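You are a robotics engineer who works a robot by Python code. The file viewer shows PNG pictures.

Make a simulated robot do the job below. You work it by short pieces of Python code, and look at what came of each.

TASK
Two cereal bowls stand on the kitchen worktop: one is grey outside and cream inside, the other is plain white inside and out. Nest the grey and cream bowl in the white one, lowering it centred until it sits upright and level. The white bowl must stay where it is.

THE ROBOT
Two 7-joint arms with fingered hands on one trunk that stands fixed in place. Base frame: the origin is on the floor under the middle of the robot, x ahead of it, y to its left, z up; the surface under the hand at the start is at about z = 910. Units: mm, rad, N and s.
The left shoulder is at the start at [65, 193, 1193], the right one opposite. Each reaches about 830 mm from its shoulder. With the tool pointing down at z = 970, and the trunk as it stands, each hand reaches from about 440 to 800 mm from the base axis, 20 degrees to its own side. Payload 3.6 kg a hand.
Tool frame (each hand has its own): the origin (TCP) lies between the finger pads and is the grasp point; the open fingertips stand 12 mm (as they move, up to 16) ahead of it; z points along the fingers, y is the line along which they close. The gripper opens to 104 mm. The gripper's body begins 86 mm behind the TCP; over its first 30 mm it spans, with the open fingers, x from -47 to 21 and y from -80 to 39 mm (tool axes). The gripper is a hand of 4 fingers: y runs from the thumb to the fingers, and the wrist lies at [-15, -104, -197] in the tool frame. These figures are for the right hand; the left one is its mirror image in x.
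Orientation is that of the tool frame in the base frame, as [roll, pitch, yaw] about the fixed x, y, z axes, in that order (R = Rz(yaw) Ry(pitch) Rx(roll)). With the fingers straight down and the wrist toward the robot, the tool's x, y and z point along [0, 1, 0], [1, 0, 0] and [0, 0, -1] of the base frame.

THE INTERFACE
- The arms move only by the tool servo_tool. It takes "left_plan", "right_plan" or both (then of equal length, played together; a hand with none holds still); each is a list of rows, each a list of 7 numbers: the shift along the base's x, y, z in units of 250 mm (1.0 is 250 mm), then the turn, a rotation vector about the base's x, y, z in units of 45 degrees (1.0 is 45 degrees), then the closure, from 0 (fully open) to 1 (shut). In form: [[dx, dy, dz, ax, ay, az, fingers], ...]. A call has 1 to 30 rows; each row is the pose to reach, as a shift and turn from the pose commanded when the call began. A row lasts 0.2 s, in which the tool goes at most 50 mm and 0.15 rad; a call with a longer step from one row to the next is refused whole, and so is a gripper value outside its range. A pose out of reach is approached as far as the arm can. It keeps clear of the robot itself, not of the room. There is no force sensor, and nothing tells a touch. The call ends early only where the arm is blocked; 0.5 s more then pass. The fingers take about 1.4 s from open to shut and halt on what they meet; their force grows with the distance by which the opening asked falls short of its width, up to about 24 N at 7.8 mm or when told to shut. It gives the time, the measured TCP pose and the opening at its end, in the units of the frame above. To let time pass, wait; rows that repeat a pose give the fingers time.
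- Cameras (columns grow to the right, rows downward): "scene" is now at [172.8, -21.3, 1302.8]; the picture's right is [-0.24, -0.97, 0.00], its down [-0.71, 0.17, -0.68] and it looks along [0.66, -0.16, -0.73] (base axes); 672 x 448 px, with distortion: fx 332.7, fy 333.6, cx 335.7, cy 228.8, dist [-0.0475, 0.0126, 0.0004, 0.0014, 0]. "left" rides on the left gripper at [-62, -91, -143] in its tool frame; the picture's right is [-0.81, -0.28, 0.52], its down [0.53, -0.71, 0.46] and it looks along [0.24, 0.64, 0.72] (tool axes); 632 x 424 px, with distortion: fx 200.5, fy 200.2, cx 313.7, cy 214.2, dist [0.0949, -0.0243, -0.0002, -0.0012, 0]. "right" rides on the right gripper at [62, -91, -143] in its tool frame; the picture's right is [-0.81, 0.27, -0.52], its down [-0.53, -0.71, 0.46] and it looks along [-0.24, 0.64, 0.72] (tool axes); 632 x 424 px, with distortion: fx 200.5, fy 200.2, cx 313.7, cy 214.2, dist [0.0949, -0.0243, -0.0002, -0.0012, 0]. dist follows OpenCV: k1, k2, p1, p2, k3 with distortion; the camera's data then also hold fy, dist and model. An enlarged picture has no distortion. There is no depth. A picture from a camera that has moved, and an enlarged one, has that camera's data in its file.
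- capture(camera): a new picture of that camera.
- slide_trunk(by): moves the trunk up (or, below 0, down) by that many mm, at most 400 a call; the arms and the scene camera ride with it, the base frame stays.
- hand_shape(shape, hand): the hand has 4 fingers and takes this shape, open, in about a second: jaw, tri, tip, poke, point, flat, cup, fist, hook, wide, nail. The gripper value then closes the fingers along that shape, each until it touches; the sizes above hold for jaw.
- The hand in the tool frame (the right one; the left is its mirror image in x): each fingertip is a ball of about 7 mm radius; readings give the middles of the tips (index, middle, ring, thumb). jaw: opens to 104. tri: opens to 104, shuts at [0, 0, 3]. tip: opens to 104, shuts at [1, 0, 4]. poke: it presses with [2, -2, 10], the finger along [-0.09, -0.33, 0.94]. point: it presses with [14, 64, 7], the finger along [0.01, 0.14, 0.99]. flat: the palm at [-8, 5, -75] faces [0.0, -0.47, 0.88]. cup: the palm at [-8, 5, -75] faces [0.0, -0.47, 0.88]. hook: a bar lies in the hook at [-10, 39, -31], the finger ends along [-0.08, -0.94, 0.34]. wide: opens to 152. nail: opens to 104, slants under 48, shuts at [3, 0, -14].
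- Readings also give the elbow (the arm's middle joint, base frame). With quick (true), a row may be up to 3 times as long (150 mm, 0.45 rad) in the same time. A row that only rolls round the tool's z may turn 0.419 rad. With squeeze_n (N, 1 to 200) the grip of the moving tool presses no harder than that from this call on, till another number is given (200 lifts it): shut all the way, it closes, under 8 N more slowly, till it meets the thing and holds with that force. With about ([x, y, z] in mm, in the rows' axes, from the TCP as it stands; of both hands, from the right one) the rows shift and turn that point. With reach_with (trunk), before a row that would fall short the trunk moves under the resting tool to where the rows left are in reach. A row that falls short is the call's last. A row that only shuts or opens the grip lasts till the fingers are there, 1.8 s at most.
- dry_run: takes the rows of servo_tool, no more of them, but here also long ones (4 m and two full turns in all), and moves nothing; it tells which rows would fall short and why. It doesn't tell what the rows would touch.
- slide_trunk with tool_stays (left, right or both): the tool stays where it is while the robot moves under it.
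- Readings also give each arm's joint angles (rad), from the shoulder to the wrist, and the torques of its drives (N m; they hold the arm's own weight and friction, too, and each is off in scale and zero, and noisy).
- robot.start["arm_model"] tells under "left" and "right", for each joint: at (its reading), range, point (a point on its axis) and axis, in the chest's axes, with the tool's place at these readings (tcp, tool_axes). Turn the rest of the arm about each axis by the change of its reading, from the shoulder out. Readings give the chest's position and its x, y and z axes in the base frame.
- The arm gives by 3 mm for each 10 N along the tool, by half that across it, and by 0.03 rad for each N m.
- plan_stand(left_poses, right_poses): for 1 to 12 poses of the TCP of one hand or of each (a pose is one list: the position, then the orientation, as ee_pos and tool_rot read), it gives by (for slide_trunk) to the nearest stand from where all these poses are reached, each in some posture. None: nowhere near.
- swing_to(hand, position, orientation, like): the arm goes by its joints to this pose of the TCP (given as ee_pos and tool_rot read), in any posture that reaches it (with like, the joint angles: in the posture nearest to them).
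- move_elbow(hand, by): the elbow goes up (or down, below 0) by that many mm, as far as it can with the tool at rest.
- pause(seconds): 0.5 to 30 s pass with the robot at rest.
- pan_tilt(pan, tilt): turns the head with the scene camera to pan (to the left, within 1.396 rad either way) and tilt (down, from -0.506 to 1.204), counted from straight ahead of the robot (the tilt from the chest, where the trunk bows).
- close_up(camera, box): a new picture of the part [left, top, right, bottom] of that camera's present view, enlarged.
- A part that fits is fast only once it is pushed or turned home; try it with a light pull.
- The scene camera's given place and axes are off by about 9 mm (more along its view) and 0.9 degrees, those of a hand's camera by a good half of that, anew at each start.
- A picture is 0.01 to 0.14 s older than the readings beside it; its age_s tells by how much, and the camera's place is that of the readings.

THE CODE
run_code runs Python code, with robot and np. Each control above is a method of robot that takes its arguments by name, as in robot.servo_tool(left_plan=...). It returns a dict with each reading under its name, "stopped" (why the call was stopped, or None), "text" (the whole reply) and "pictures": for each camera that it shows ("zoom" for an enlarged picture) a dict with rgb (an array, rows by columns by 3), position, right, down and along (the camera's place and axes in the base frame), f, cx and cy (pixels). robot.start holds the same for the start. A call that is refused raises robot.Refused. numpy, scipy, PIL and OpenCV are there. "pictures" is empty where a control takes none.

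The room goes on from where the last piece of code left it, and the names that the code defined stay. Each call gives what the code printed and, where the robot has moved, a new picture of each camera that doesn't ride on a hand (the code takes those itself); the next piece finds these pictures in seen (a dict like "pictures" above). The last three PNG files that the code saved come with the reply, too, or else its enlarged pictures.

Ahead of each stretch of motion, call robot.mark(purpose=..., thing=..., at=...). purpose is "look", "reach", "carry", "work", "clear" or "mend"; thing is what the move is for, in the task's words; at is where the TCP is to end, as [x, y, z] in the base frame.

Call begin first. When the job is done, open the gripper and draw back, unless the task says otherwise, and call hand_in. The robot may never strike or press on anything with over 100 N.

Request:
begin()

```text
The code runs in /workdir/runs/start0.
clock: 0.0
left_ee_pos: [447.1, 158.4, 1264.6]
left_tool_rot: [-3.14, 0.001, 1.571]
left_gripper_width: 103.5
left_shape: jaw
left_fingertips: [[-5.8, 57.9, 2.9], [10.9, 59.6, 3.9], [28.3, 59.1, 0.2], [0.3, -59.3, 3.0]]
left_joint angles: [2.463, 0.826, -1.154, 1.937, 1.531, -1.866, 1.077]
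left_joint torques: [11.81, -1.92, 5.34, -2.54, -0.74, 0.21, -0.19]
left_elbow: [267.5, 403.5, 1304.5]
right_ee_pos: [433.2, -265.2, 1238.9]
right_tool_rot: [3.141, -0.001, 1.571]
right_gripper_width: 103.3
right_shape: jaw
right_fingertips: [[5.8, 57.9, 2.5], [-11.2, 58.6, 4.4], [-27.3, 59.0, 0.0], [0.4, -59.0, 1.8]]
right_joint angles: [0.466, 2.213, 0.482, 2.016, 1.95, -1.147, 0.712]
right_joint torques: [7.17, 6.15, 4.26, -5.08, -0.47, 0.81, 0.1]
right_elbow: [91.5, -435.4, 1389.9]
trunk travel left (down, up): [-425.0, 111.0]
chest position: [46.8, 0.1, 1202.8]
chest axes: [[0.8987, 0.0, -0.4386], [0.0, 1.0, 0.0], [0.4386, 0.0, 0.8987]]
head pan, tilt: [-0.243, 0.817]
at 0 s; pictures: scene
```

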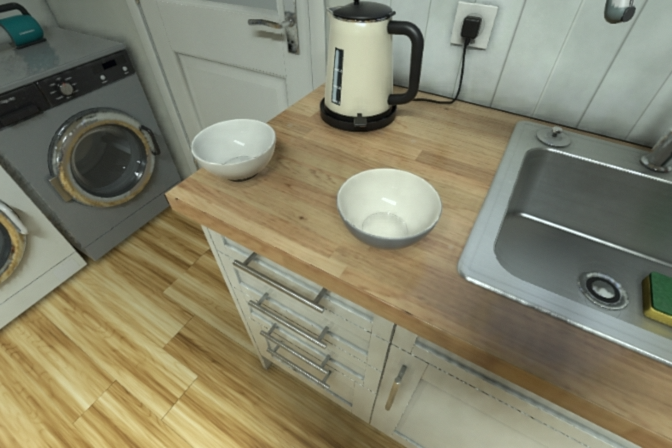

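```python
import numpy as np, cv2
from PIL import Image
print(robot.start.keys())
for k,v in robot.start['pictures'].items():
    print(k,{a:b for a,b in v.items() if a!='rgb'})
S0=robot.start['pictures']['scene']
z1=robot.close_up(camera='scene',box=[320,150,460,260]); 
print(z1['text']); Z1=z1['pictures']['zoom']; print({a:b for a,b in Z1.items() if a!='rgb'}, Z1['rgb'].shape)
z2=robot.close_up(camera='scene',box=[170,100,300,200]); 
Z2=z2['pictures']['zoom']; print({a:b for a,b in Z2.items() if a!='rgb'}, Z2['rgb'].shape)
print(robot.start['arm_model'])
```

```text
dict_keys(['stopped', 'text', 'clock', 'left_ee_pos', 'left_tool_rot', 'left_gripper_width', 'left_shape', 'left_fingertips', 'left_joint angles', 'left_joint torques', 'left_elbow', 'right_ee_pos', 'right_tool_rot', 'right_gripper_width', 'right_shape', 'right_fingertips', 'right_joint angles', 'right_joint torques', 'right_elbow', 'trunk travel left (down, up)', 'chest position', 'chest axes', 'head pan, tilt', 'pictures', 'arm_model'])
scene {'position': array([ 172.8,  -21.3, 1302.8]), 'right': array([-0.2397, -0.9708,  0.    ]), 'down': array([-0.7082,  0.1748, -0.684 ]), 'along': array([ 0.6641, -0.164 , -0.7295]), 'f': 332.7, 'cx': 335.7, 'cy': 228.8, 'fy': 333.6, 'dist': array([-0.0475,  0.0126,  0.0004,  0.0014,  0.    ]), 'model': 'radial', 'age_s': 0.022}
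right {'position': array([ 341.7, -203. , 1383. ]), 'right': array([ 0.2749, -0.8103,  0.5175]), 'down': array([-0.7129, -0.5328, -0.4558]), 'along': array([ 0.6451, -0.2437, -0.7242]), 'f': 200.5, 'cx': 313.7, 'cy': 214.2, 'fy': 200.2, 'dist': array([ 0.0949, -0.0243, -0.0002, -0.0012,  0.    ]), 'model': 'radial', 'age_s': 0.038}
left {'position': array([ 357.6,   97. , 1407.9]), 'right': array([-0.2759, -0.8103, -0.5171]), 'down': array([-0.7131,  0.5332, -0.4553]), 'along': array([ 0.6446,  0.2431, -0.7249]), 'f': 200.5, 'cx': 313.7, 'cy': 214.2, 'fy': 200.2, 'dist': array([ 0.0949, -0.0243, -0.0002, -0.0012,  0.    ]), 'model': 'radial', 'age_s': 0.031}
4.05 times; it has an f, cx and cy of its own
{'position': array([ 172.8,  -21.3, 1302.8]), 'right': array([-0.2397, -0.9708,  0.    ]), 'down': array([-0.7082,  0.1748, -0.684 ]), 'along': array([ 0.6641, -0.164 , -0.7295]), 'f': 1348.2, 'cx': 114.1, 'cy': 321.2, 'age_s': 0.022} (448, 672, 3)
{'position': array([ 172.8,  -21.3, 1302.8]), 'right': array([-0.2397, -0.9708,  0.    ]), 'down': array([-0.7082,  0.1748, -0.684 ]), 'along': array([ 0.6641, -0.164 , -0.7295]), 'f': 1458.2, 'cx': 784.9, 'cy': 574.0, 'age_s': 0.022} (448, 672, 3)
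{'left': {'at': [2.46283, 0.82554, -1.15366, 1.93714, 1.531, -1.86593, 1.07652], 'range': [[-1.15192, 2.96706], [-0.40143, 2.56563], [-2.56563, 2.56563], [0.03491, 2.51327], [-2.86234, 2.86234], [-2.00713, 2.00713], [-3.00197, 3.00197]], 'point': [[20.0, 124.6, 0.0], [20.0, 192.6, 0.0], [59.8, 261.4, 49.4], [155.9, 403.8, 187.4], [163.7, 339.7, 259.3], [153.3, 174.8, 364.4], [202.3, 174.8, 339.5]], 'axis': [[0.0, -1.0, 0.0], [-0.7784, 0.0, 0.6278], [-0.4258, -0.7349, -0.5279], [0.8986, -0.2747, -0.3422], [0.0531, 0.8421, -0.5366], [-0.3995, -0.4746, -0.7843], [-0.8911, 0.0001, 0.4539]], 'slides': [False, False, False, False, False, False, False], 'tcp': [333.7, 159.8, 232.9], 'tool_axes': [[0.0, 1.0, -0.0002], [0.8987, 0.0001, 0.4385], [0.4385, -0.0001, -0.8987]]}, 'right': {'at': [0.4653, 2.21273, 0.48206, 2.01655, 1.95023, -1.14598, 0.71279], 'range': [[-1.15192, 2.96706], [-0.40143, 2.56563], [-2.56563, 2.56563], [0.03491, 2.51327], [-2.86234, 2.86234], [-2.00713, 2.00713], [-3.00197, 3.00197]], 'point': [[20.0, -124.6, 0.0], [20.0, -192.6, 0.0], [-5.2, -267.6, 50.1], [-45.6, -434.4, 188.2], [17.8, -397.1, 250.9], [151.0, -280.4, 334.6], [200.0, -280.4, 309.6]], 'axis': [[0.0, -1.0, 0.0], [-0.8937, 0.0, -0.4487], [-0.2687, -0.8009, 0.5351], [-0.7328, 0.5306, 0.4261], [0.68, 0.5958, 0.4274], [0.2966, -0.7565, 0.5829], [0.8912, -0.0001, -0.4536]], 'slides': [False, False, False, False, False, False, False], 'tcp': [331.4, -265.4, 203.1], 'tool_axes': [[0.0001, 1.0, 0.0], [0.8986, -0.0001, 0.4388], [0.4388, 0.0, -0.8986]]}}
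at 0 s; pictures: 002_zoom.png, 003_zoom.png
```

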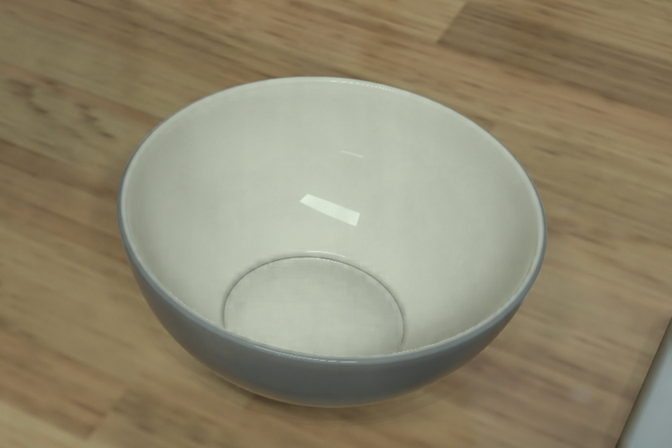

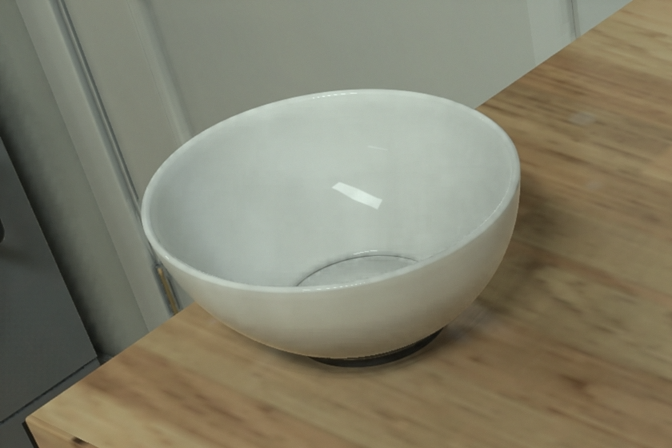

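```python
l=robot.capture(camera='left'); r=robot.capture(camera='right')
L0=l['pictures']['left']; R0=r['pictures']['right']
for P in (L0,R0): print({a:b for a,b in P.items() if a!='rgb'})
Image.fromarray(L0['rgb']).resize((1264,848),Image.LANCZOS).save('L0.png'); Image.fromarray(R0['rgb']).resize((1264,848),Image.LANCZOS).save('R0.png')
```

```text
{'position': array([ 357.6,   97. , 1407.9]), 'right': array([-0.2759, -0.8103, -0.5171]), 'down': array([-0.7131,  0.5332, -0.4553]), 'along': array([ 0.6446,  0.2431, -0.7249]), 'f': 200.5, 'cx': 313.7, 'cy': 214.2, 'fy': 200.2, 'dist': array([ 0.0949, -0.0243, -0.0002, -0.0012,  0.    ]), 'model': 'radial', 'age_s': 0.031}
{'position': array([ 341.7, -203. , 1383. ]), 'right': array([ 0.2749, -0.8103,  0.5175]), 'down': array([-0.7129, -0.5328, -0.4558]), 'along': array([ 0.6451, -0.2437, -0.7242]), 'f': 200.5, 'cx': 313.7, 'cy': 214.2, 'fy': 200.2, 'dist': array([ 0.0949, -0.0243, -0.0002, -0.0012,  0.    ]), 'model': 'radial', 'age_s': 0.038}
at 0 s; pictures: L0.png, R0.png
```

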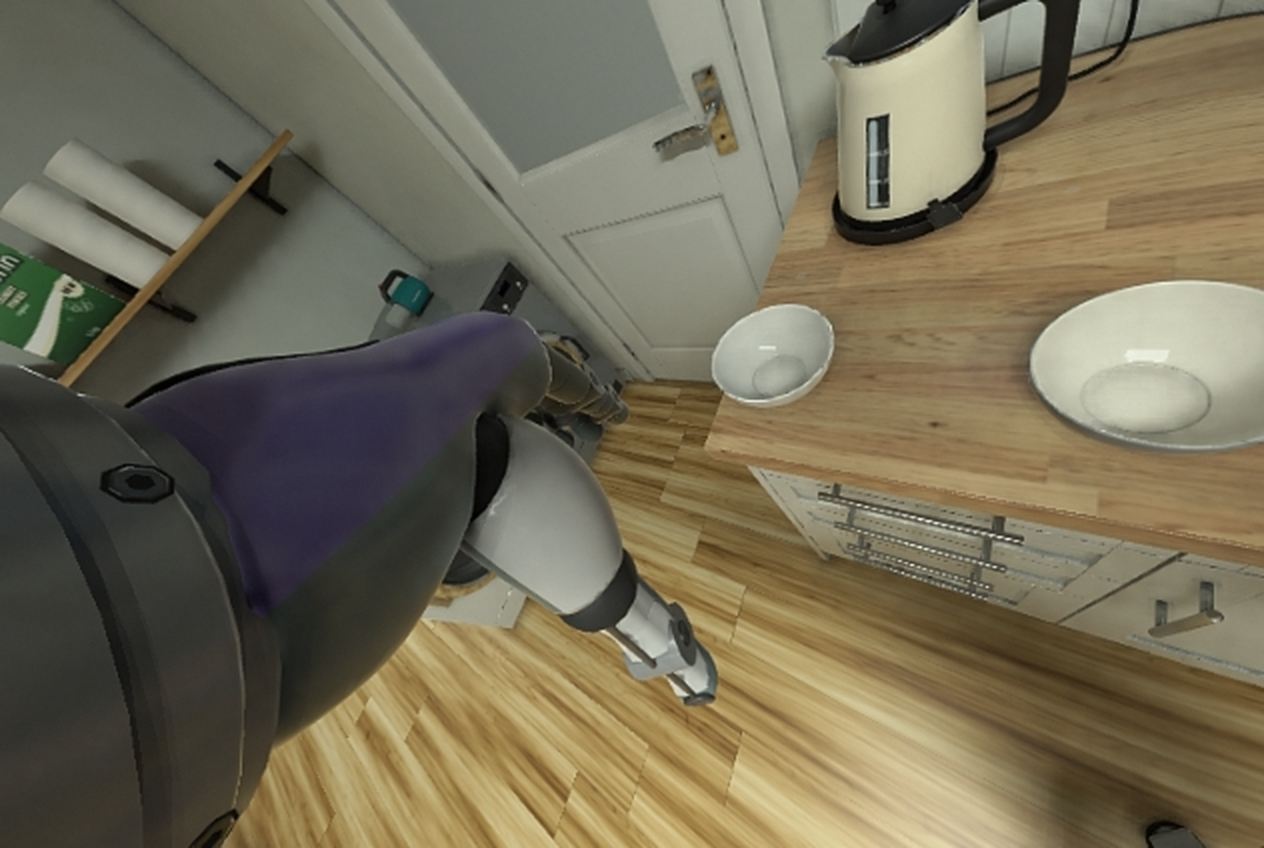

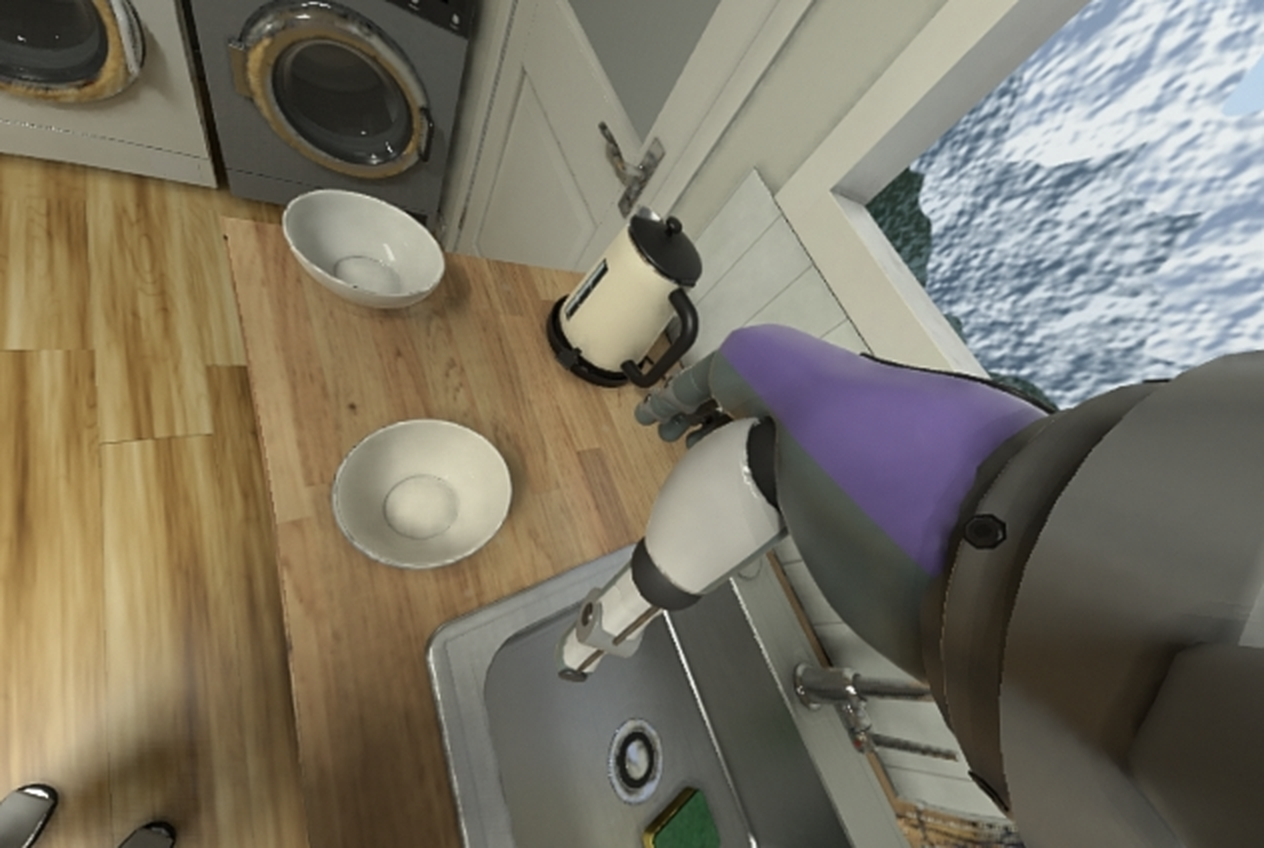

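```python
def cu(cam,box):
    z=robot.close_up(camera=cam,box=box); Z=z['pictures']['zoom']
    print(cam,box,Z['rgb'].shape,Z['f'],Z['cx'],Z['cy'],Z['position'],Z['along'])
    return Z
RZg=cu('right',[150,200,275,292]); RZw=cu('right',[130,85,235,165]); LZw=cu('left',[340,140,435,215])
Image.fromarray(RZg['rgb']).save('RZg.png');Image.fromarray(RZw['rgb']).save('RZw.png');Image.fromarray(LZw['rgb']).save('LZw.png')
```

```text
right [150, 200, 275, 292] (421, 632, 3) 930.3 765.2 65.7 [ 341.7 -203.  1383. ] [ 0.6451 -0.2437 -0.7242]
right [130, 85, 235, 165] (421, 632, 3) 1090.2 990.1 673.5 [ 341.7 -203.  1383. ] [ 0.6451 -0.2437 -0.7242]
left [340, 140, 435, 215] (421, 632, 3) 1139.8 -93.4 416.8 [ 357.6   97.  1407.9] [ 0.6446  0.2431 -0.7249]
at 0 s; pictures: RZg.png, RZw.png, LZw.png
```

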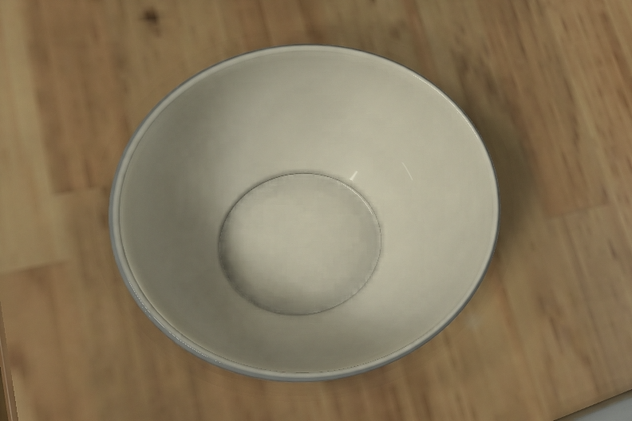

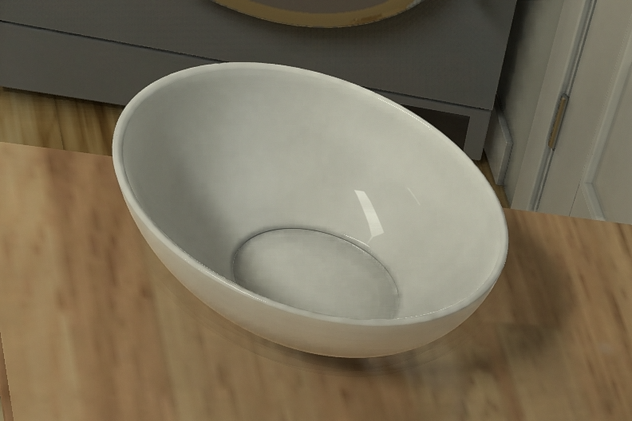

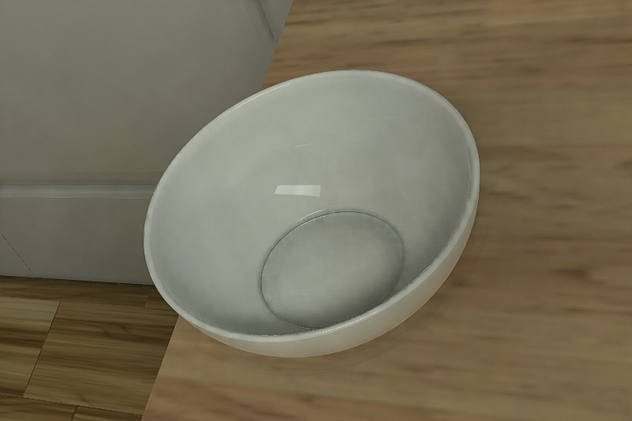

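```python
from scipy.optimize import least_squares
from scipy.spatial.transform import Rotation as Rot
def proj(P,X):
    X=np.atleast_2d(X)-P['position']
    x=X@P['right']/(X@P['along']); y=X@P['down']/(X@P['along'])
    if 'dist' in P:
        k1,k2,p1,p2,k3=P['dist']; r2=x*x+y*y; f=1+k1*r2+k2*r2*r2+k3*r2**3
        x,y=x*f+2*p1*x*y+p2*(r2+2*x*x), y*f+p1*(r2+2*y*y)+2*p2*x*y
    return np.c_[P['f']*x+P['cx'],P.get('fy',P['f'])*y+P['cy']]
def ray(P,uv):
    uv=np.atleast_2d(np.array(uv,float))
    if 'dist' in P:
        K=np.array([[P['f'],0,P['cx']],[0,P.get('fy',P['f']),P['cy']],[0,0,1]])
        xy=cv2.undistortPointsIter(uv.reshape(-1,1,2),K,np.array(P['dist']),None,None,(3,100,1e-9)).reshape(-1,2)
    else: xy=np.c_[(uv[:,0]-P['cx'])/P['f'],(uv[:,1]-P['cy'])/P['f']]
    d=xy[:,:1]*P['right']+xy[:,1:]*P['down']+P['along']
    return d/np.linalg.norm(d,axis=1)[:,None]
def onz(P,uv,z):
    d=ray(P,uv); t=(z-P['position'][2])/d[:,2]
    return P['position']+d*t[:,None]
def circ(c,r,n=360):
    a=np.linspace(0,2*np.pi,n,endpoint=False); return np.c_[c[0]+r*np.cos(a),c[1]+r*np.sin(a),np.full(n,c[2])]
def fitc2(p):
    A=np.c_[2*p[:,0],2*p[:,1],np.ones(len(p))]; s=np.linalg.lstsq(A,(p[:,:2]**2).sum(1),rcond=None)[0]
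    r=np.sqrt(s[2]+s[0]**2+s[1]**2); return s[:2],r,np.std(np.hypot(*(p[:,:2]-s[:2]).T)-r)
G_rim={'s':(Z1,[(118,205),(135,153),(180,111),(240,85),(320,76),(400,88),(470,120),(520,165),(546,235),(530,285),(480,330),(410,357),(340,362),(270,352),(200,324),(145,276)]),
 'r':(RZg,[(109,215),(122,155),(160,102),(220,62),(310,44),(390,60),(450,99),(485,148),(499,210),(486,268),(440,331),(380,367),(300,381),(220,368),(160,330),(121,275)])}
W_rim={'s':(Z2,[(141,215),(160,168),(210,128),(280,100),(360,89),(440,97),(495,122),(520,168),(500,215),(450,252),(380,281),(310,292),(240,289),(180,268),(150,241)]),
 'r':(RZw,[(112,145),(130,100),(175,72),(240,62),(320,73),(400,104),(465,154),(500,205),(508,245),(485,293),(440,316),(375,325),(300,316),(230,289),(170,245),(128,195)]),
 'l':(LZw,[(144,243),(160,186),(205,128),(270,87),(355,70),(420,84),(465,120),(479,170),(465,220),(420,277),(360,319),(290,341),(230,340),(175,312),(152,280)])}
for nm,D in (('G',G_rim),('W',W_rim)):
    for z in (960,970,980,990):
        print(nm,z,[(k,)+tuple(np.round(x,1) for x in fitc2(onz(P,uv,z))) for k,(P,uv) in D.items()])
G_fl={'s':(Z1,[(223,320),(235,285),(270,262),(310,256),(350,264),(385,288),(403,325)]),'r':(RZg,[(219,245),(235,203),(265,181),(305,173),(345,183),(372,208),(382,243),(365,285),(335,307),(295,315),(255,304),(228,279)])}
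W_fl={'s':(Z2,[(297,286),(330,266),(375,256),(415,261)]),'r':(RZw,[(233,265),(250,237),(290,228),(340,236),(380,261),(398,295)]),'l':(LZw,[(261,280),(275,244),(305,219),(345,211),(385,221),(404,250),(390,290)])}
for nm,D in (('Gf',G_fl),('Wf',W_fl)):
    for z in (910,920,930):
        print(nm,z,[(k,)+tuple(np.round(x,1) for x in fitc2(onz(P,uv,z))) for k,(P,uv) in D.items()])
```

```text
G 960 [('s', array([ 524.4, -192.4]), np.float64(80.1), np.float64(0.6)), ('r', array([ 510.2, -176.8]), np.float64(77.3), np.float64(0.3))]
G 970 [('s', array([ 514.1, -187.4]), np.float64(77.8), np.float64(0.6)), ('r', array([ 506.2, -177.5]), np.float64(75.5), np.float64(0.3))]
G 980 [('s', array([ 503.9, -182.4]), np.float64(75.4), np.float64(0.6)), ('r', array([ 502.2, -178.1]), np.float64(73.6), np.float64(0.2))]
G 990 [('s', array([ 493.6, -177.4]), np.float64(73.1), np.float64(0.6)), ('r', array([ 498.2, -178.7]), np.float64(71.8), np.float64(0.2))]
W 960 [('s', array([756.5,  34.8]), np.float64(79.6), np.float64(0.5)), ('r', array([743.2,  42.1]), np.float64(78.5), np.float64(0.8)), ('l', array([733.7,  22. ]), np.float64(78.1), np.float64(0.8))]
W 970 [('s', array([739.5,  33.2]), np.float64(77.3), np.float64(0.5)), ('r', array([733.7,  36.3]), np.float64(76.6), np.float64(0.8)), ('l', array([725.3,  23.7]), np.float64(76.4), np.float64(0.8))]
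W 980 [('s', array([722.4,  31.5]), np.float64(74.9), np.float64(0.4)), ('r', array([724.2,  30.5]), np.float64(74.7), np.float64(0.8)), ('l', array([716.9,  25.4]), np.float64(74.7), np.float64(0.8))]
W 990 [('s', array([705.4,  29.9]), np.float64(72.6), np.float64(0.4)), ('r', array([714.7,  24.7]), np.float64(72.9), np.float64(0.7)), ('l', array([708.5,  27. ]), np.float64(72.9), np.float64(0.8))]
Gf 910 [('s', array([ 512.8, -187.2]), np.float64(35.8), np.float64(0.3)), ('r', array([ 507.6, -177.5]), np.float64(35.0), np.float64(0.1))]
Gf 920 [('s', array([ 504.1, -183. ]), np.float64(34.8), np.float64(0.3)), ('r', array([ 504.1, -178.1]), np.float64(34.3), np.float64(0.1))]
Gf 930 [('s', array([ 495.5, -178.8]), np.float64(33.9), np.float64(0.3)), ('r', array([ 500.5, -178.6]), np.float64(33.5), np.float64(0.1))]
Wf 910 [('s', array([736.6,  32.3]), np.float64(36.1), np.float64(0.1)), ('r', array([735.7,  37.3]), np.float64(34.8), np.float64(0.3)), ('l', array([727.2,  22.6]), np.float64(34.9), np.float64(0.4))]
Wf 920 [('s', array([722.3,  31. ]), np.float64(35.2), np.float64(0.1)), ('r', array([727.4,  32.2]), np.float64(34.0), np.float64(0.3)), ('l', array([719.8,  24.1]), np.float64(34.2), np.float64(0.4))]
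Wf 930 [('s', array([707.9,  29.6]), np.float64(34.3), np.float64(0.1)), ('r', array([719. ,  27.2]), np.float64(33.3), np.float64(0.3)), ('l', array([712.3,  25.6]), np.float64(33.5), np.float64(0.4))]
at 0 s; pictures: none, as the robot has not moved
```

```python
np.set_printoptions(precision=2,suppress=True)
print('edge',onz(S0,[(167,194),(330,284),(500,360),(660,428),(325,86),(420,93),(600,138)],910))
print('kettle base',onz(S0,[(321,112),(358,131),(396,112)],912))
def tri(obs):
    A=np.zeros((3,3));b=np.zeros(3)
    for P,uv in obs:
        d=ray(P,uv)[0];M=np.eye(3)-np.outer(d,d);A+=M;b+=M@P['position']
    X=np.linalg.solve(A,b);return X,[np.linalg.norm(np.cross(X-P['position'],ray(P,uv)[0])) for P,uv in obs]
print('knob',tri([(S0,(356,1)),(R0,(337,112.5)),(L0,(444,2))]))
print('handle top',tri([(S0,(414,30)),(R0,(344,156)),(L0,(532,-2))]))
print('handle low',tri([(S0,(411,97)),(R0,(323,190)),(L0,(524,54))]))
print('corner',tri([(S0,(166,193)),(R0,(111,108)),(L0,(353,222.5))]))
print('knot',tri([(S0,(295,195)),(R0,(176,203.5)),(L0,(467,212))]))
print('sink corner',onz(S0,[(460,270),(520,122)],912))
ZA=cu('scene',[185,110,285,190]); Image.fromarray(ZA['rgb']).resize((1344,896),Image.CUBIC).save('ZA.png')
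LZg=cu('left',[505,130,632,235]); Image.fromarray(LZg['rgb']).save('LZg.png')
RZh=cu('right',[260,150,420,350]); Image.fromarray(RZh['rgb']).resize((1264,842),Image.CUBIC).save('RZh.png')
```

```text
edge [[ 688.34  168.17  910.  ]
 [ 429.55  -76.46  910.  ]
 [ 275.11 -248.78  910.  ]
 [ 166.72 -374.57  910.  ]
 [1057.79 -209.32  910.  ]
 [ 956.45 -445.56  910.  ]
 [ 659.68 -754.11  910.  ]]
kettle base [[ 912.29 -167.11  912.  ]
 [ 806.66 -229.02  912.  ]
 [ 869.2  -343.52  912.  ]]
knob (array([ 878.41, -238.71, 1149.44]), [np.float64(4.6788747743514225), np.float64(4.820473691584234), np.float64(3.5908531264948698)])
handle top (array([ 753.15, -301.58, 1129.67]), [np.float64(2.800523073577203), np.float64(13.41137619298798), np.float64(10.711599601054063)])
handle low (array([ 776.91, -331.34,  997.9 ]), [np.float64(4.638086079631184), np.float64(5.766720769490434), np.float64(3.844875740871963)])
corner (array([685.37, 162.89, 917.62]), [np.float64(4.898706144453711), np.float64(4.249858390891529), np.float64(4.146170130237184)])
knot (array([550.46, -58.43, 958.32]), [np.float64(15.197326252334996), np.float64(14.25975281278211), np.float64(11.604640205449373)])
sink corner [[ 406.06 -264.56  912.  ]
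 [ 758.84 -612.94  912.  ]]
scene [185, 110, 285, 190] (448, 672, 3) 1824.6 895.8 660.9 [ 172.8  -21.3 1302.8] [ 0.66 -0.16 -0.73]
Traceback (most recent call last):
  File "code5", line 16, in <module>
    ZA=cu('scene',[185,110,285,190]); Image.fromarray(ZA['rgb']).resize((1344,896),Image.CUBIC).save('ZA.png')
                                                                                   ^^^^^^^^^^^
AttributeError: module 'PIL.Image' has no attribute 'CUBIC'. Did you mean: 'BICUBIC'?
at 0 s; pictures: 009_zoom.png
```

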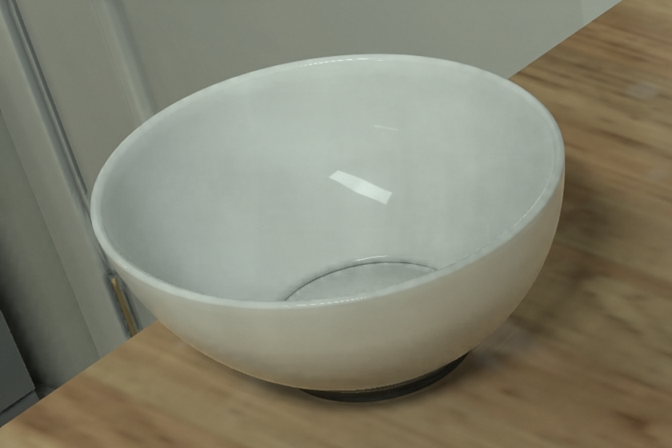

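```python
LZg=cu('left',[505,130,632,235]); Image.fromarray(LZg['rgb']).save('LZg.png')
RZh=cu('right',[290,160,410,240]); Image.fromarray(RZh['rgb']).resize((1264,842),Image.BICUBIC).save('RZh.png')
RZt=cu('right',[240,260,380,353]); Image.fromarray(RZt['rgb']).resize((1264,842),Image.BICUBIC).save('RZt.png')
```

```text
left [505, 130, 632, 235] (421, 632, 3) 855.8 -692.3 337.3 [ 357.6   97.  1407.9] [ 0.64  0.24 -0.72]
right [290, 160, 410, 240] (421, 632, 3) 1061.2 128.2 284.8 [ 341.7 -203.  1383. ] [ 0.65 -0.24 -0.72]
right [240, 260, 380, 353] (421, 632, 3) 919.5 331.9 -200.3 [ 341.7 -203.  1383. ] [ 0.65 -0.24 -0.72]
at 0 s; pictures: LZg.png, RZh.png, RZt.png
```

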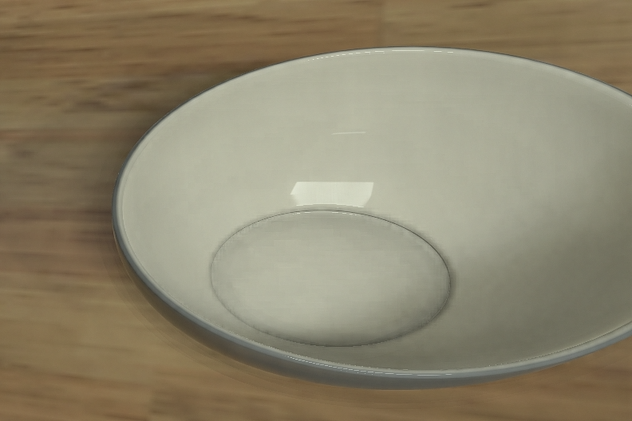

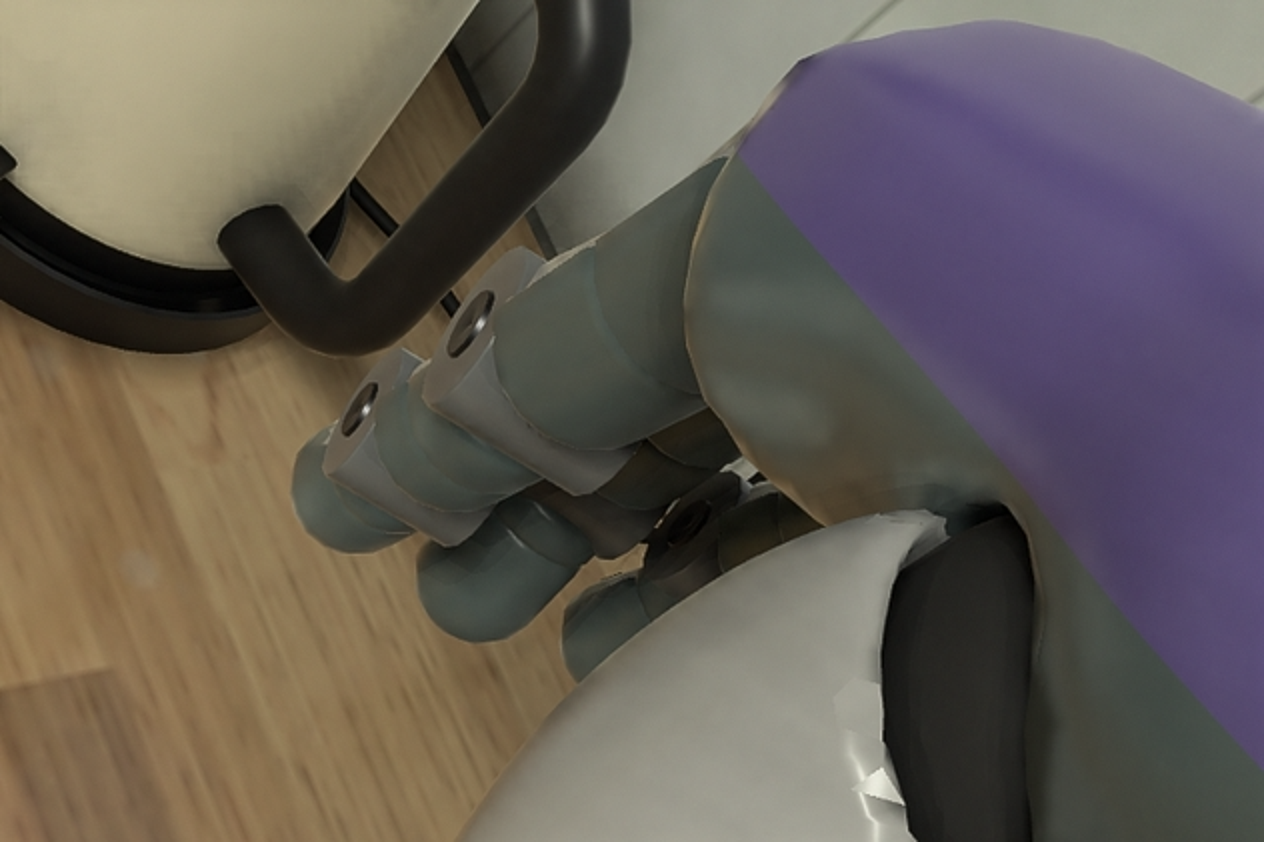

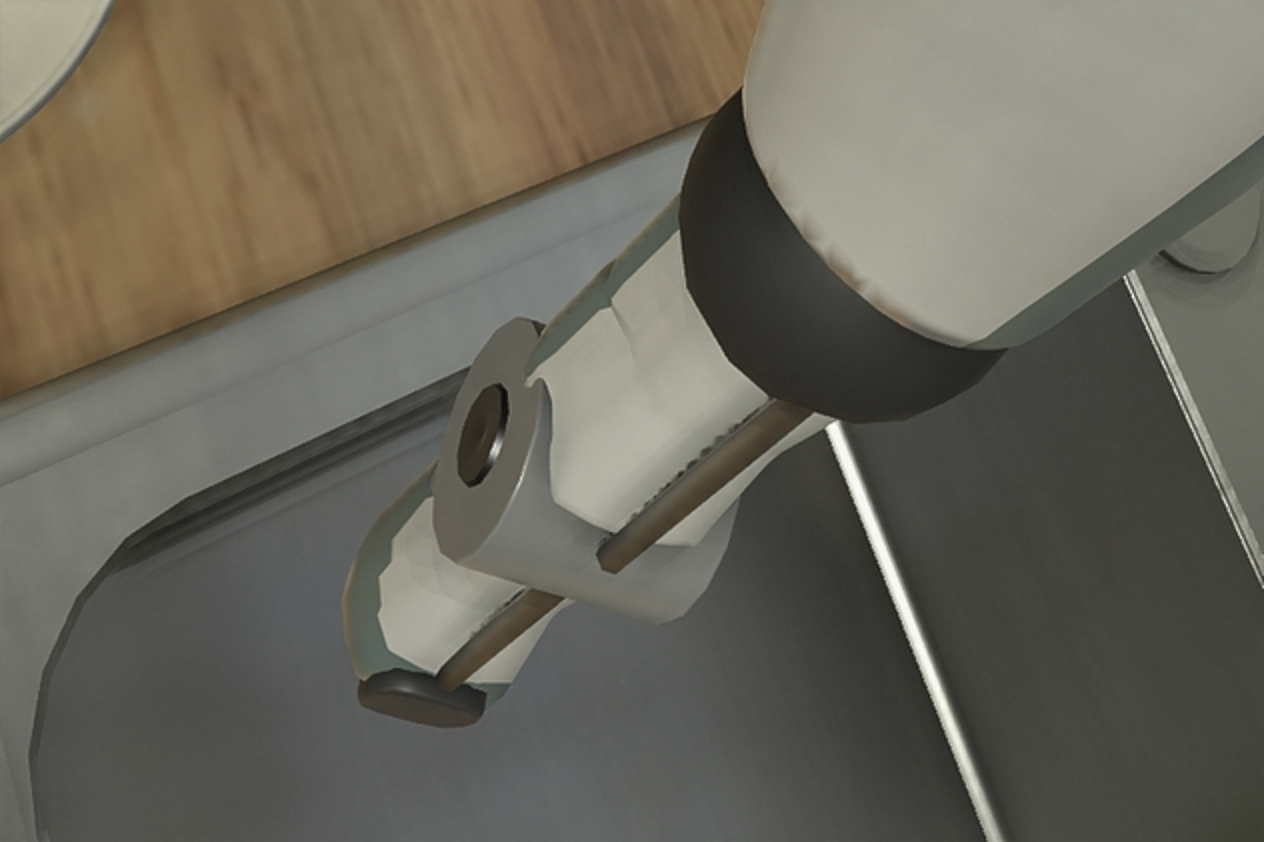

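```python
from scipy.ndimage import map_coordinates, gaussian_filter
from scipy.interpolate import splprep, splev
def snap(P,pts,closed=False,n=60,w=4,sig=0.8):
    pts=np.array(pts,float)
    if closed: pts=np.vstack([pts,pts[:1]])
    tck,u=splprep(pts.T,s=0,per=closed,k=min(3,len(pts)-1))
    uu=np.linspace(0,1,n,endpoint=not closed); p=np.array(splev(uu,tck)).T; d=np.array(splev(uu,tck,der=1)).T
    d/=np.linalg.norm(d,axis=1)[:,None]; nr=np.c_[d[:,1],-d[:,0]]   # outward for clockwise (image) order
    lab=cv2.cvtColor(P['rgb'].astype(np.float32)/255,cv2.COLOR_RGB2LAB)
    lab=np.dstack([gaussian_filter(lab[...,i],sig) for i in range(3)])*np.array([0.6,1.5,1.5])
    s=np.arange(-w,w+.01,.25); out=[]
    for a,b,t in zip(p,nr,d):
        v=0
        for o in (-2,-1,0,1,2):
            q=a+o*t+s[:,None]*b
            v=v+np.array([map_coordinates(lab[...,i],[q[:,1],q[:,0]],order=1,mode='nearest') for i in range(3)]).T
        g=np.linalg.norm(np.gradient(v,axis=0),axis=1); i=np.argmax(g)
        if 0<i<len(s)-1: out.append(a+s[i]*b)
    return np.array(out)
def show(P,name,sets,sc=2):
    im=cv2.resize(P['rgb'],None,fx=sc,fy=sc,interpolation=cv2.INTER_CUBIC)
    for pts,col in sets:
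        for u,v in np.atleast_2d(pts):
            if abs(u)<5000 and abs(v)<5000: cv2.circle(im,(int(round((u+.5)*sc-.5)),int(round((v+.5)*sc-.5))),1,col,-1)
    if name: Image.fromarray(im).save(name)
    return im
sil={}
sil['Z1']=(Z1,'scene','G',snap(Z1,[(118,205),(135,153),(180,111),(240,85),(320,76),(400,88),(470,120),(520,165),(546,235),(532,285),(497,336),(440,380),(390,400),(335,407),(270,398),(210,370),(160,322),(128,262)],True,90))
sil['RZg']=(RZg,'right','G',snap(RZg,G_rim['r'][1],True,90,3))
sil['LZg']=(LZg,'left','G',snap(LZg,[(625,345),(560,367),(500,381),(400,389),(300,378),(220,350),(160,307),(122,257),(112,215),(130,160),(180,108),(260,70),(340,52),(410,46),(490,52),(560,68),(625,92)],False,90))
sil['ZA']=(ZA,'scene','W',snap(ZA,[(91,210),(110,158),(170,108),(260,71),(370,54),(460,62),(530,92),(564,150),(558,215),(530,285),(480,342),(420,377),(350,390),(290,387),(220,362),(160,318),(110,260)],True,90))
sil['RZw']=(RZw,'right','W',snap(RZw,[(112,145),(130,100),(175,72),(240,62),(320,73),(400,104),(465,154),(500,205),(508,245),(490,292),(450,330),(400,353),(350,357),(290,346),(230,319),(175,272),(130,208)],True,90))
sil['LZw']=(LZw,'left','W',snap(LZw,[(144,243),(160,186),(205,128),(270,87),(355,70),(420,84),(465,120),(479,170),(472,225),(440,283),(390,330),(330,353),(280,357),(225,343),(175,312),(152,280)],True,90))
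ims=[cv2.resize(show(P,None,[(p,(255,0,0))]),(948,632),interpolation=cv2.INTER_AREA) for P,_,_,p in sil.values()]
Image.fromarray(np.vstack([np.hstack(ims[0:2]),np.hstack(ims[2:4]),np.hstack(ims[4:6])])).save('sil.png')
```

```text
at 0 s; pictures: sil.png
```

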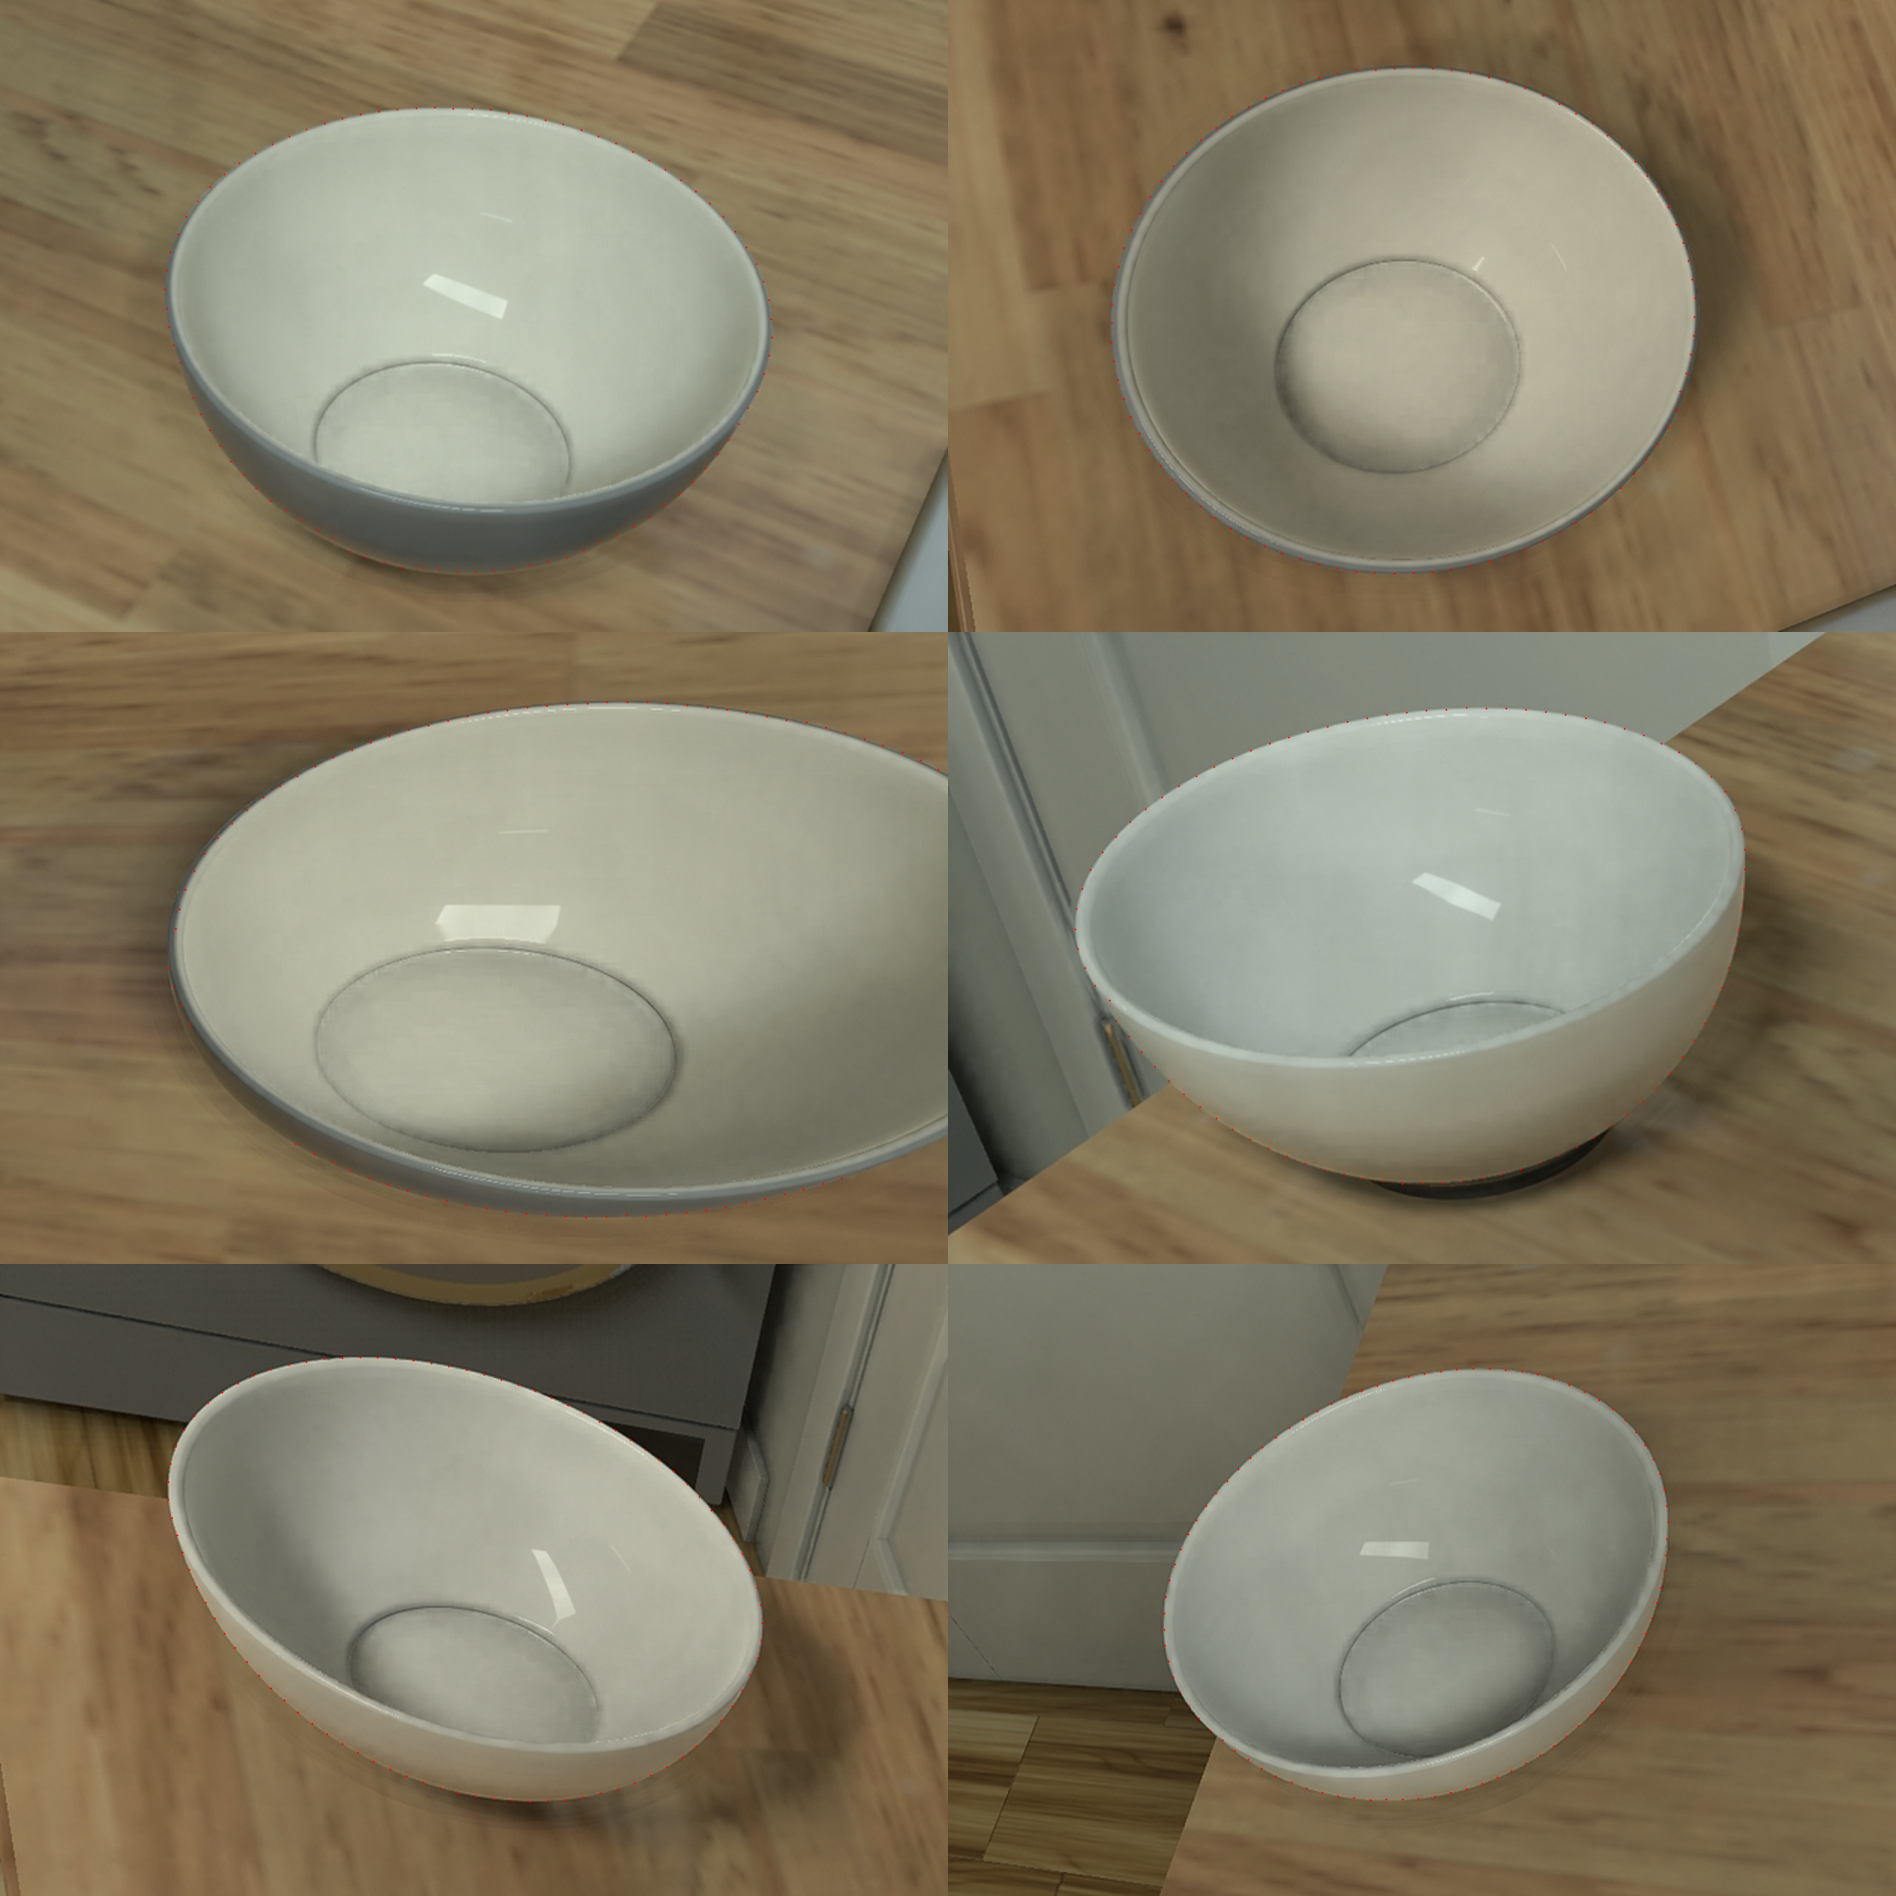

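```python
CAMS=['scene','left','right']
def corr(P,e):
    R=np.array([P['right'],P['down'],P['along']]).T
    U,_,Vt=np.linalg.svd(R);R=U@Vt
    Q=dict(P);Q['position']=P['position']+R@e[:3];R2=R@Rot.from_rotvec(e[3:]/1000).as_matrix()
    Q['right'],Q['down'],Q['along']=R2.T;return Q
PHI=np.radians(np.linspace(-90,90,91)); RHO=2.2
def prof(sh):
    d=np.linspace(0,56,57); R,a,b,c=sh
    return R-RHO-a*d-b*d**2/100-c*d**4/1e6,-d-RHO    # z=0 at rim top
def silres(P,uv,c,sh,axis=None):
    d=ray(P,uv); o=P['position']-c
    if axis is not None:
        Rm=Rot.from_rotvec([axis[0],axis[1],0]).as_matrix(); d=d@Rm; o=o@Rm
    r,z=prof(sh); h=(r[None]*np.cos(PHI)[:,None]+z[None]*np.sin(PHI)[:,None]).max(1)+RHO
    def f(t):
        X=o+d*t[:,None]; return (np.hypot(X[:,0],X[:,1])[:,None]*np.cos(PHI)+X[:,2:3]*np.sin(PHI)-h).max(1)
    t0=-(d@o); a=t0-110;b=t0+110
    for i in range(26):
        m1=a+.382*(b-a);m2=a+.618*(b-a);k=f(m1)<f(m2);b=np.where(k,m2,b);a=np.where(k,a,m1)
    return f((a+b)/2)
def cirres(P,uv,c,r):
    X=onz(P,uv,c[2]);return np.hypot(X[:,0]-c[0],X[:,1]-c[1])-r
def snapdark(P,pts,n=30,w=3):
    pts=np.array(pts,float);tck,u=splprep(pts.T,s=0,k=min(3,len(pts)-1));uu=np.linspace(0,1,n)
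    p=np.array(splev(uu,tck)).T; d=np.array(splev(uu,tck,der=1)).T;d/=np.linalg.norm(d,axis=1)[:,None]
    g=gaussian_filter(P['rgb'].mean(2),.8);g=g-gaussian_filter(g,2.5);s=np.arange(-w,w+.01,.25);out=[]
    for a,t in zip(p,d):
        b=np.array([t[1],-t[0]]);v=sum(map_coordinates(g,(a+o*t+s[:,None]*b).T[::-1],order=1) for o in(-2,-1,0,1,2));i=np.argmin(v)
        if 0<i<len(s)-1: out.append(a+s[i]*b)
    return np.array(out)
flo={'Z1':(Z1,'scene','G',snapdark(Z1,G_fl['s'][1])),'RZg':(RZg,'right','G',snapdark(RZg,G_fl['r'][1])),
 'LZg':(LZg,'left','G',snapdark(LZg,[(210,270),(235,233),(280,214),(325,210),(380,219),(430,246),(452,285),(435,320),(390,342),(335,347)])),
 'ZA':(ZA,'scene','W',snapdark(ZA,[(287,299),(320,277),(380,262),(435,269)],12)),'RZw':(RZw,'right','W',snapdark(RZw,W_fl['r'][1])),'LZw':(LZw,'left','W',snapdark(LZw,W_fl['l'][1]))}
def unpack(x):
    return dict(E={c:x[6*i:6*i+6] for i,c in enumerate(CAMS)},G=x[18:21],W=x[21:24],shG=x[24:28],shW=np.r_[x[28],x[25:28]],fl=x[29:31])
pts_obs=[[(S0,'scene',(166,193)),(R0,'right',(111,108)),(L0,'left',(353,222.5))]]
def res(x):
    m=unpack(x);r=[]
    for P,cam,b,uv in sil.values(): r.append(silres(corr(P,m['E'][cam]),uv,m[b],m['sh'+b])/0.6)
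    for P,cam,b,uv in flo.values(): r.append(cirres(corr(P,m['E'][cam]),uv,m[b]-[0,0,m['fl'][0]],m['fl'][1])/0.6)
    for cam in CAMS:
        s=(5.5,9) if cam=='scene' else (3,5)
        r.append(m['E'][cam]/np.r_[[s[0]]*3,[s[1]]*3])
    r.append([(m['G'][2]-m['W'][2])/1.0])
    return np.concatenate(r)
x0=np.r_[np.zeros(18),501,-179,983,718,28,983,74,.15,.4,1,74,58,34]
import time;t=time.time()
sol=least_squares(res,x0,loss='soft_l1',diff_step=None,x_scale='jac',max_nfev=25,jac=lambda x:(lambda r0:np.array([(res(x+np.eye(len(x))[i]*(0.002 if i in(25,26,27) else .05))-r0)/(0.002 if i in(25,26,27) else .05) for i in range(len(x))]).T)(res(x)))
M=unpack(sol.x);print(M,time.time()-t,np.std(sol.fun))
print(np.sqrt(np.diag(np.linalg.inv(sol.jac.T@sol.jac))))
r,z=prof(M['shG']);print(np.c_[r+RHO,z][::4])
Pc=corr(ZA,M['E']['scene'])
for zz in (908,910,912,914,916): 
    X=onz(Pc,[(305,392),(340,400),(370,401),(410,395),(445,376),(466,356)],zz);print(zz,np.hypot(*(X[:,:2]-M['W'][:2]).T))
print('corner',tri([(corr(P,M['E'][c]),uv) for P,c,uv in pts_obs[0]]))
```

```text
{'E': {'scene': array([ 1.74,  3.19,  4.6 , 11.49, -3.02,  7.63]), 'left': array([ 2.07, -2.5 ,  0.6 , -5.75,  1.52,  1.61]), 'right': array([-2.11, -1.53, -8.98, -8.39, -6.16, -3.25])}, 'G': array([ 487.25, -173.83,  999.8 ]), 'W': array([699.32,  26.6 , 999.45]), 'shG': array([71.01,  0.1 ,  0.65,  1.08]), 'shW': array([71.31,  0.1 ,  0.65,  1.08]), 'fl': array([56.81, 32.62])} 17.81142234802246 0.3837749146137452
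[2.69 3.97 3.14 3.05 3.33 3.36 3.52 2.99 2.86 3.42 2.59 3.34 3.5  2.75
 3.26 3.07 2.77 3.39 4.2  3.54 7.37 7.31 3.4  7.5  1.24 0.02 0.07 0.18
 1.26 0.99 0.58]
[[ 71.01  -2.2 ]
 [ 70.5   -6.2 ]
 [ 69.76 -10.2 ]
 [ 68.81 -14.2 ]
 [ 67.62 -18.2 ]
 [ 66.17 -22.2 ]
 [ 64.42 -26.2 ]
 [ 62.35 -30.2 ]
 [ 59.91 -34.2 ]
 [ 57.05 -38.2 ]
 [ 53.71 -42.2 ]
 [ 49.83 -46.2 ]
 [ 45.34 -50.2 ]
 [ 40.16 -54.2 ]
 [ 34.22 -58.2 ]]
908 [31.45 17.9   7.42  6.75 21.35 33.4 ]
910 [30.04 16.95  6.85  6.71 20.39 31.93]
912 [28.83 16.42  7.32  7.69 19.77 30.66]
914 [27.86 16.33  8.68  9.4  19.52 29.6 ]
916 [27.13 16.71 10.58 11.5  19.66 28.77]
corner (array([667.78, 156.05, 935.71]), [np.float64(1.6288159766125723), np.float64(0.8111731697381944), np.float64(1.6429895281550988)])
at 0 s; pictures: none, as the robot has not moved
```

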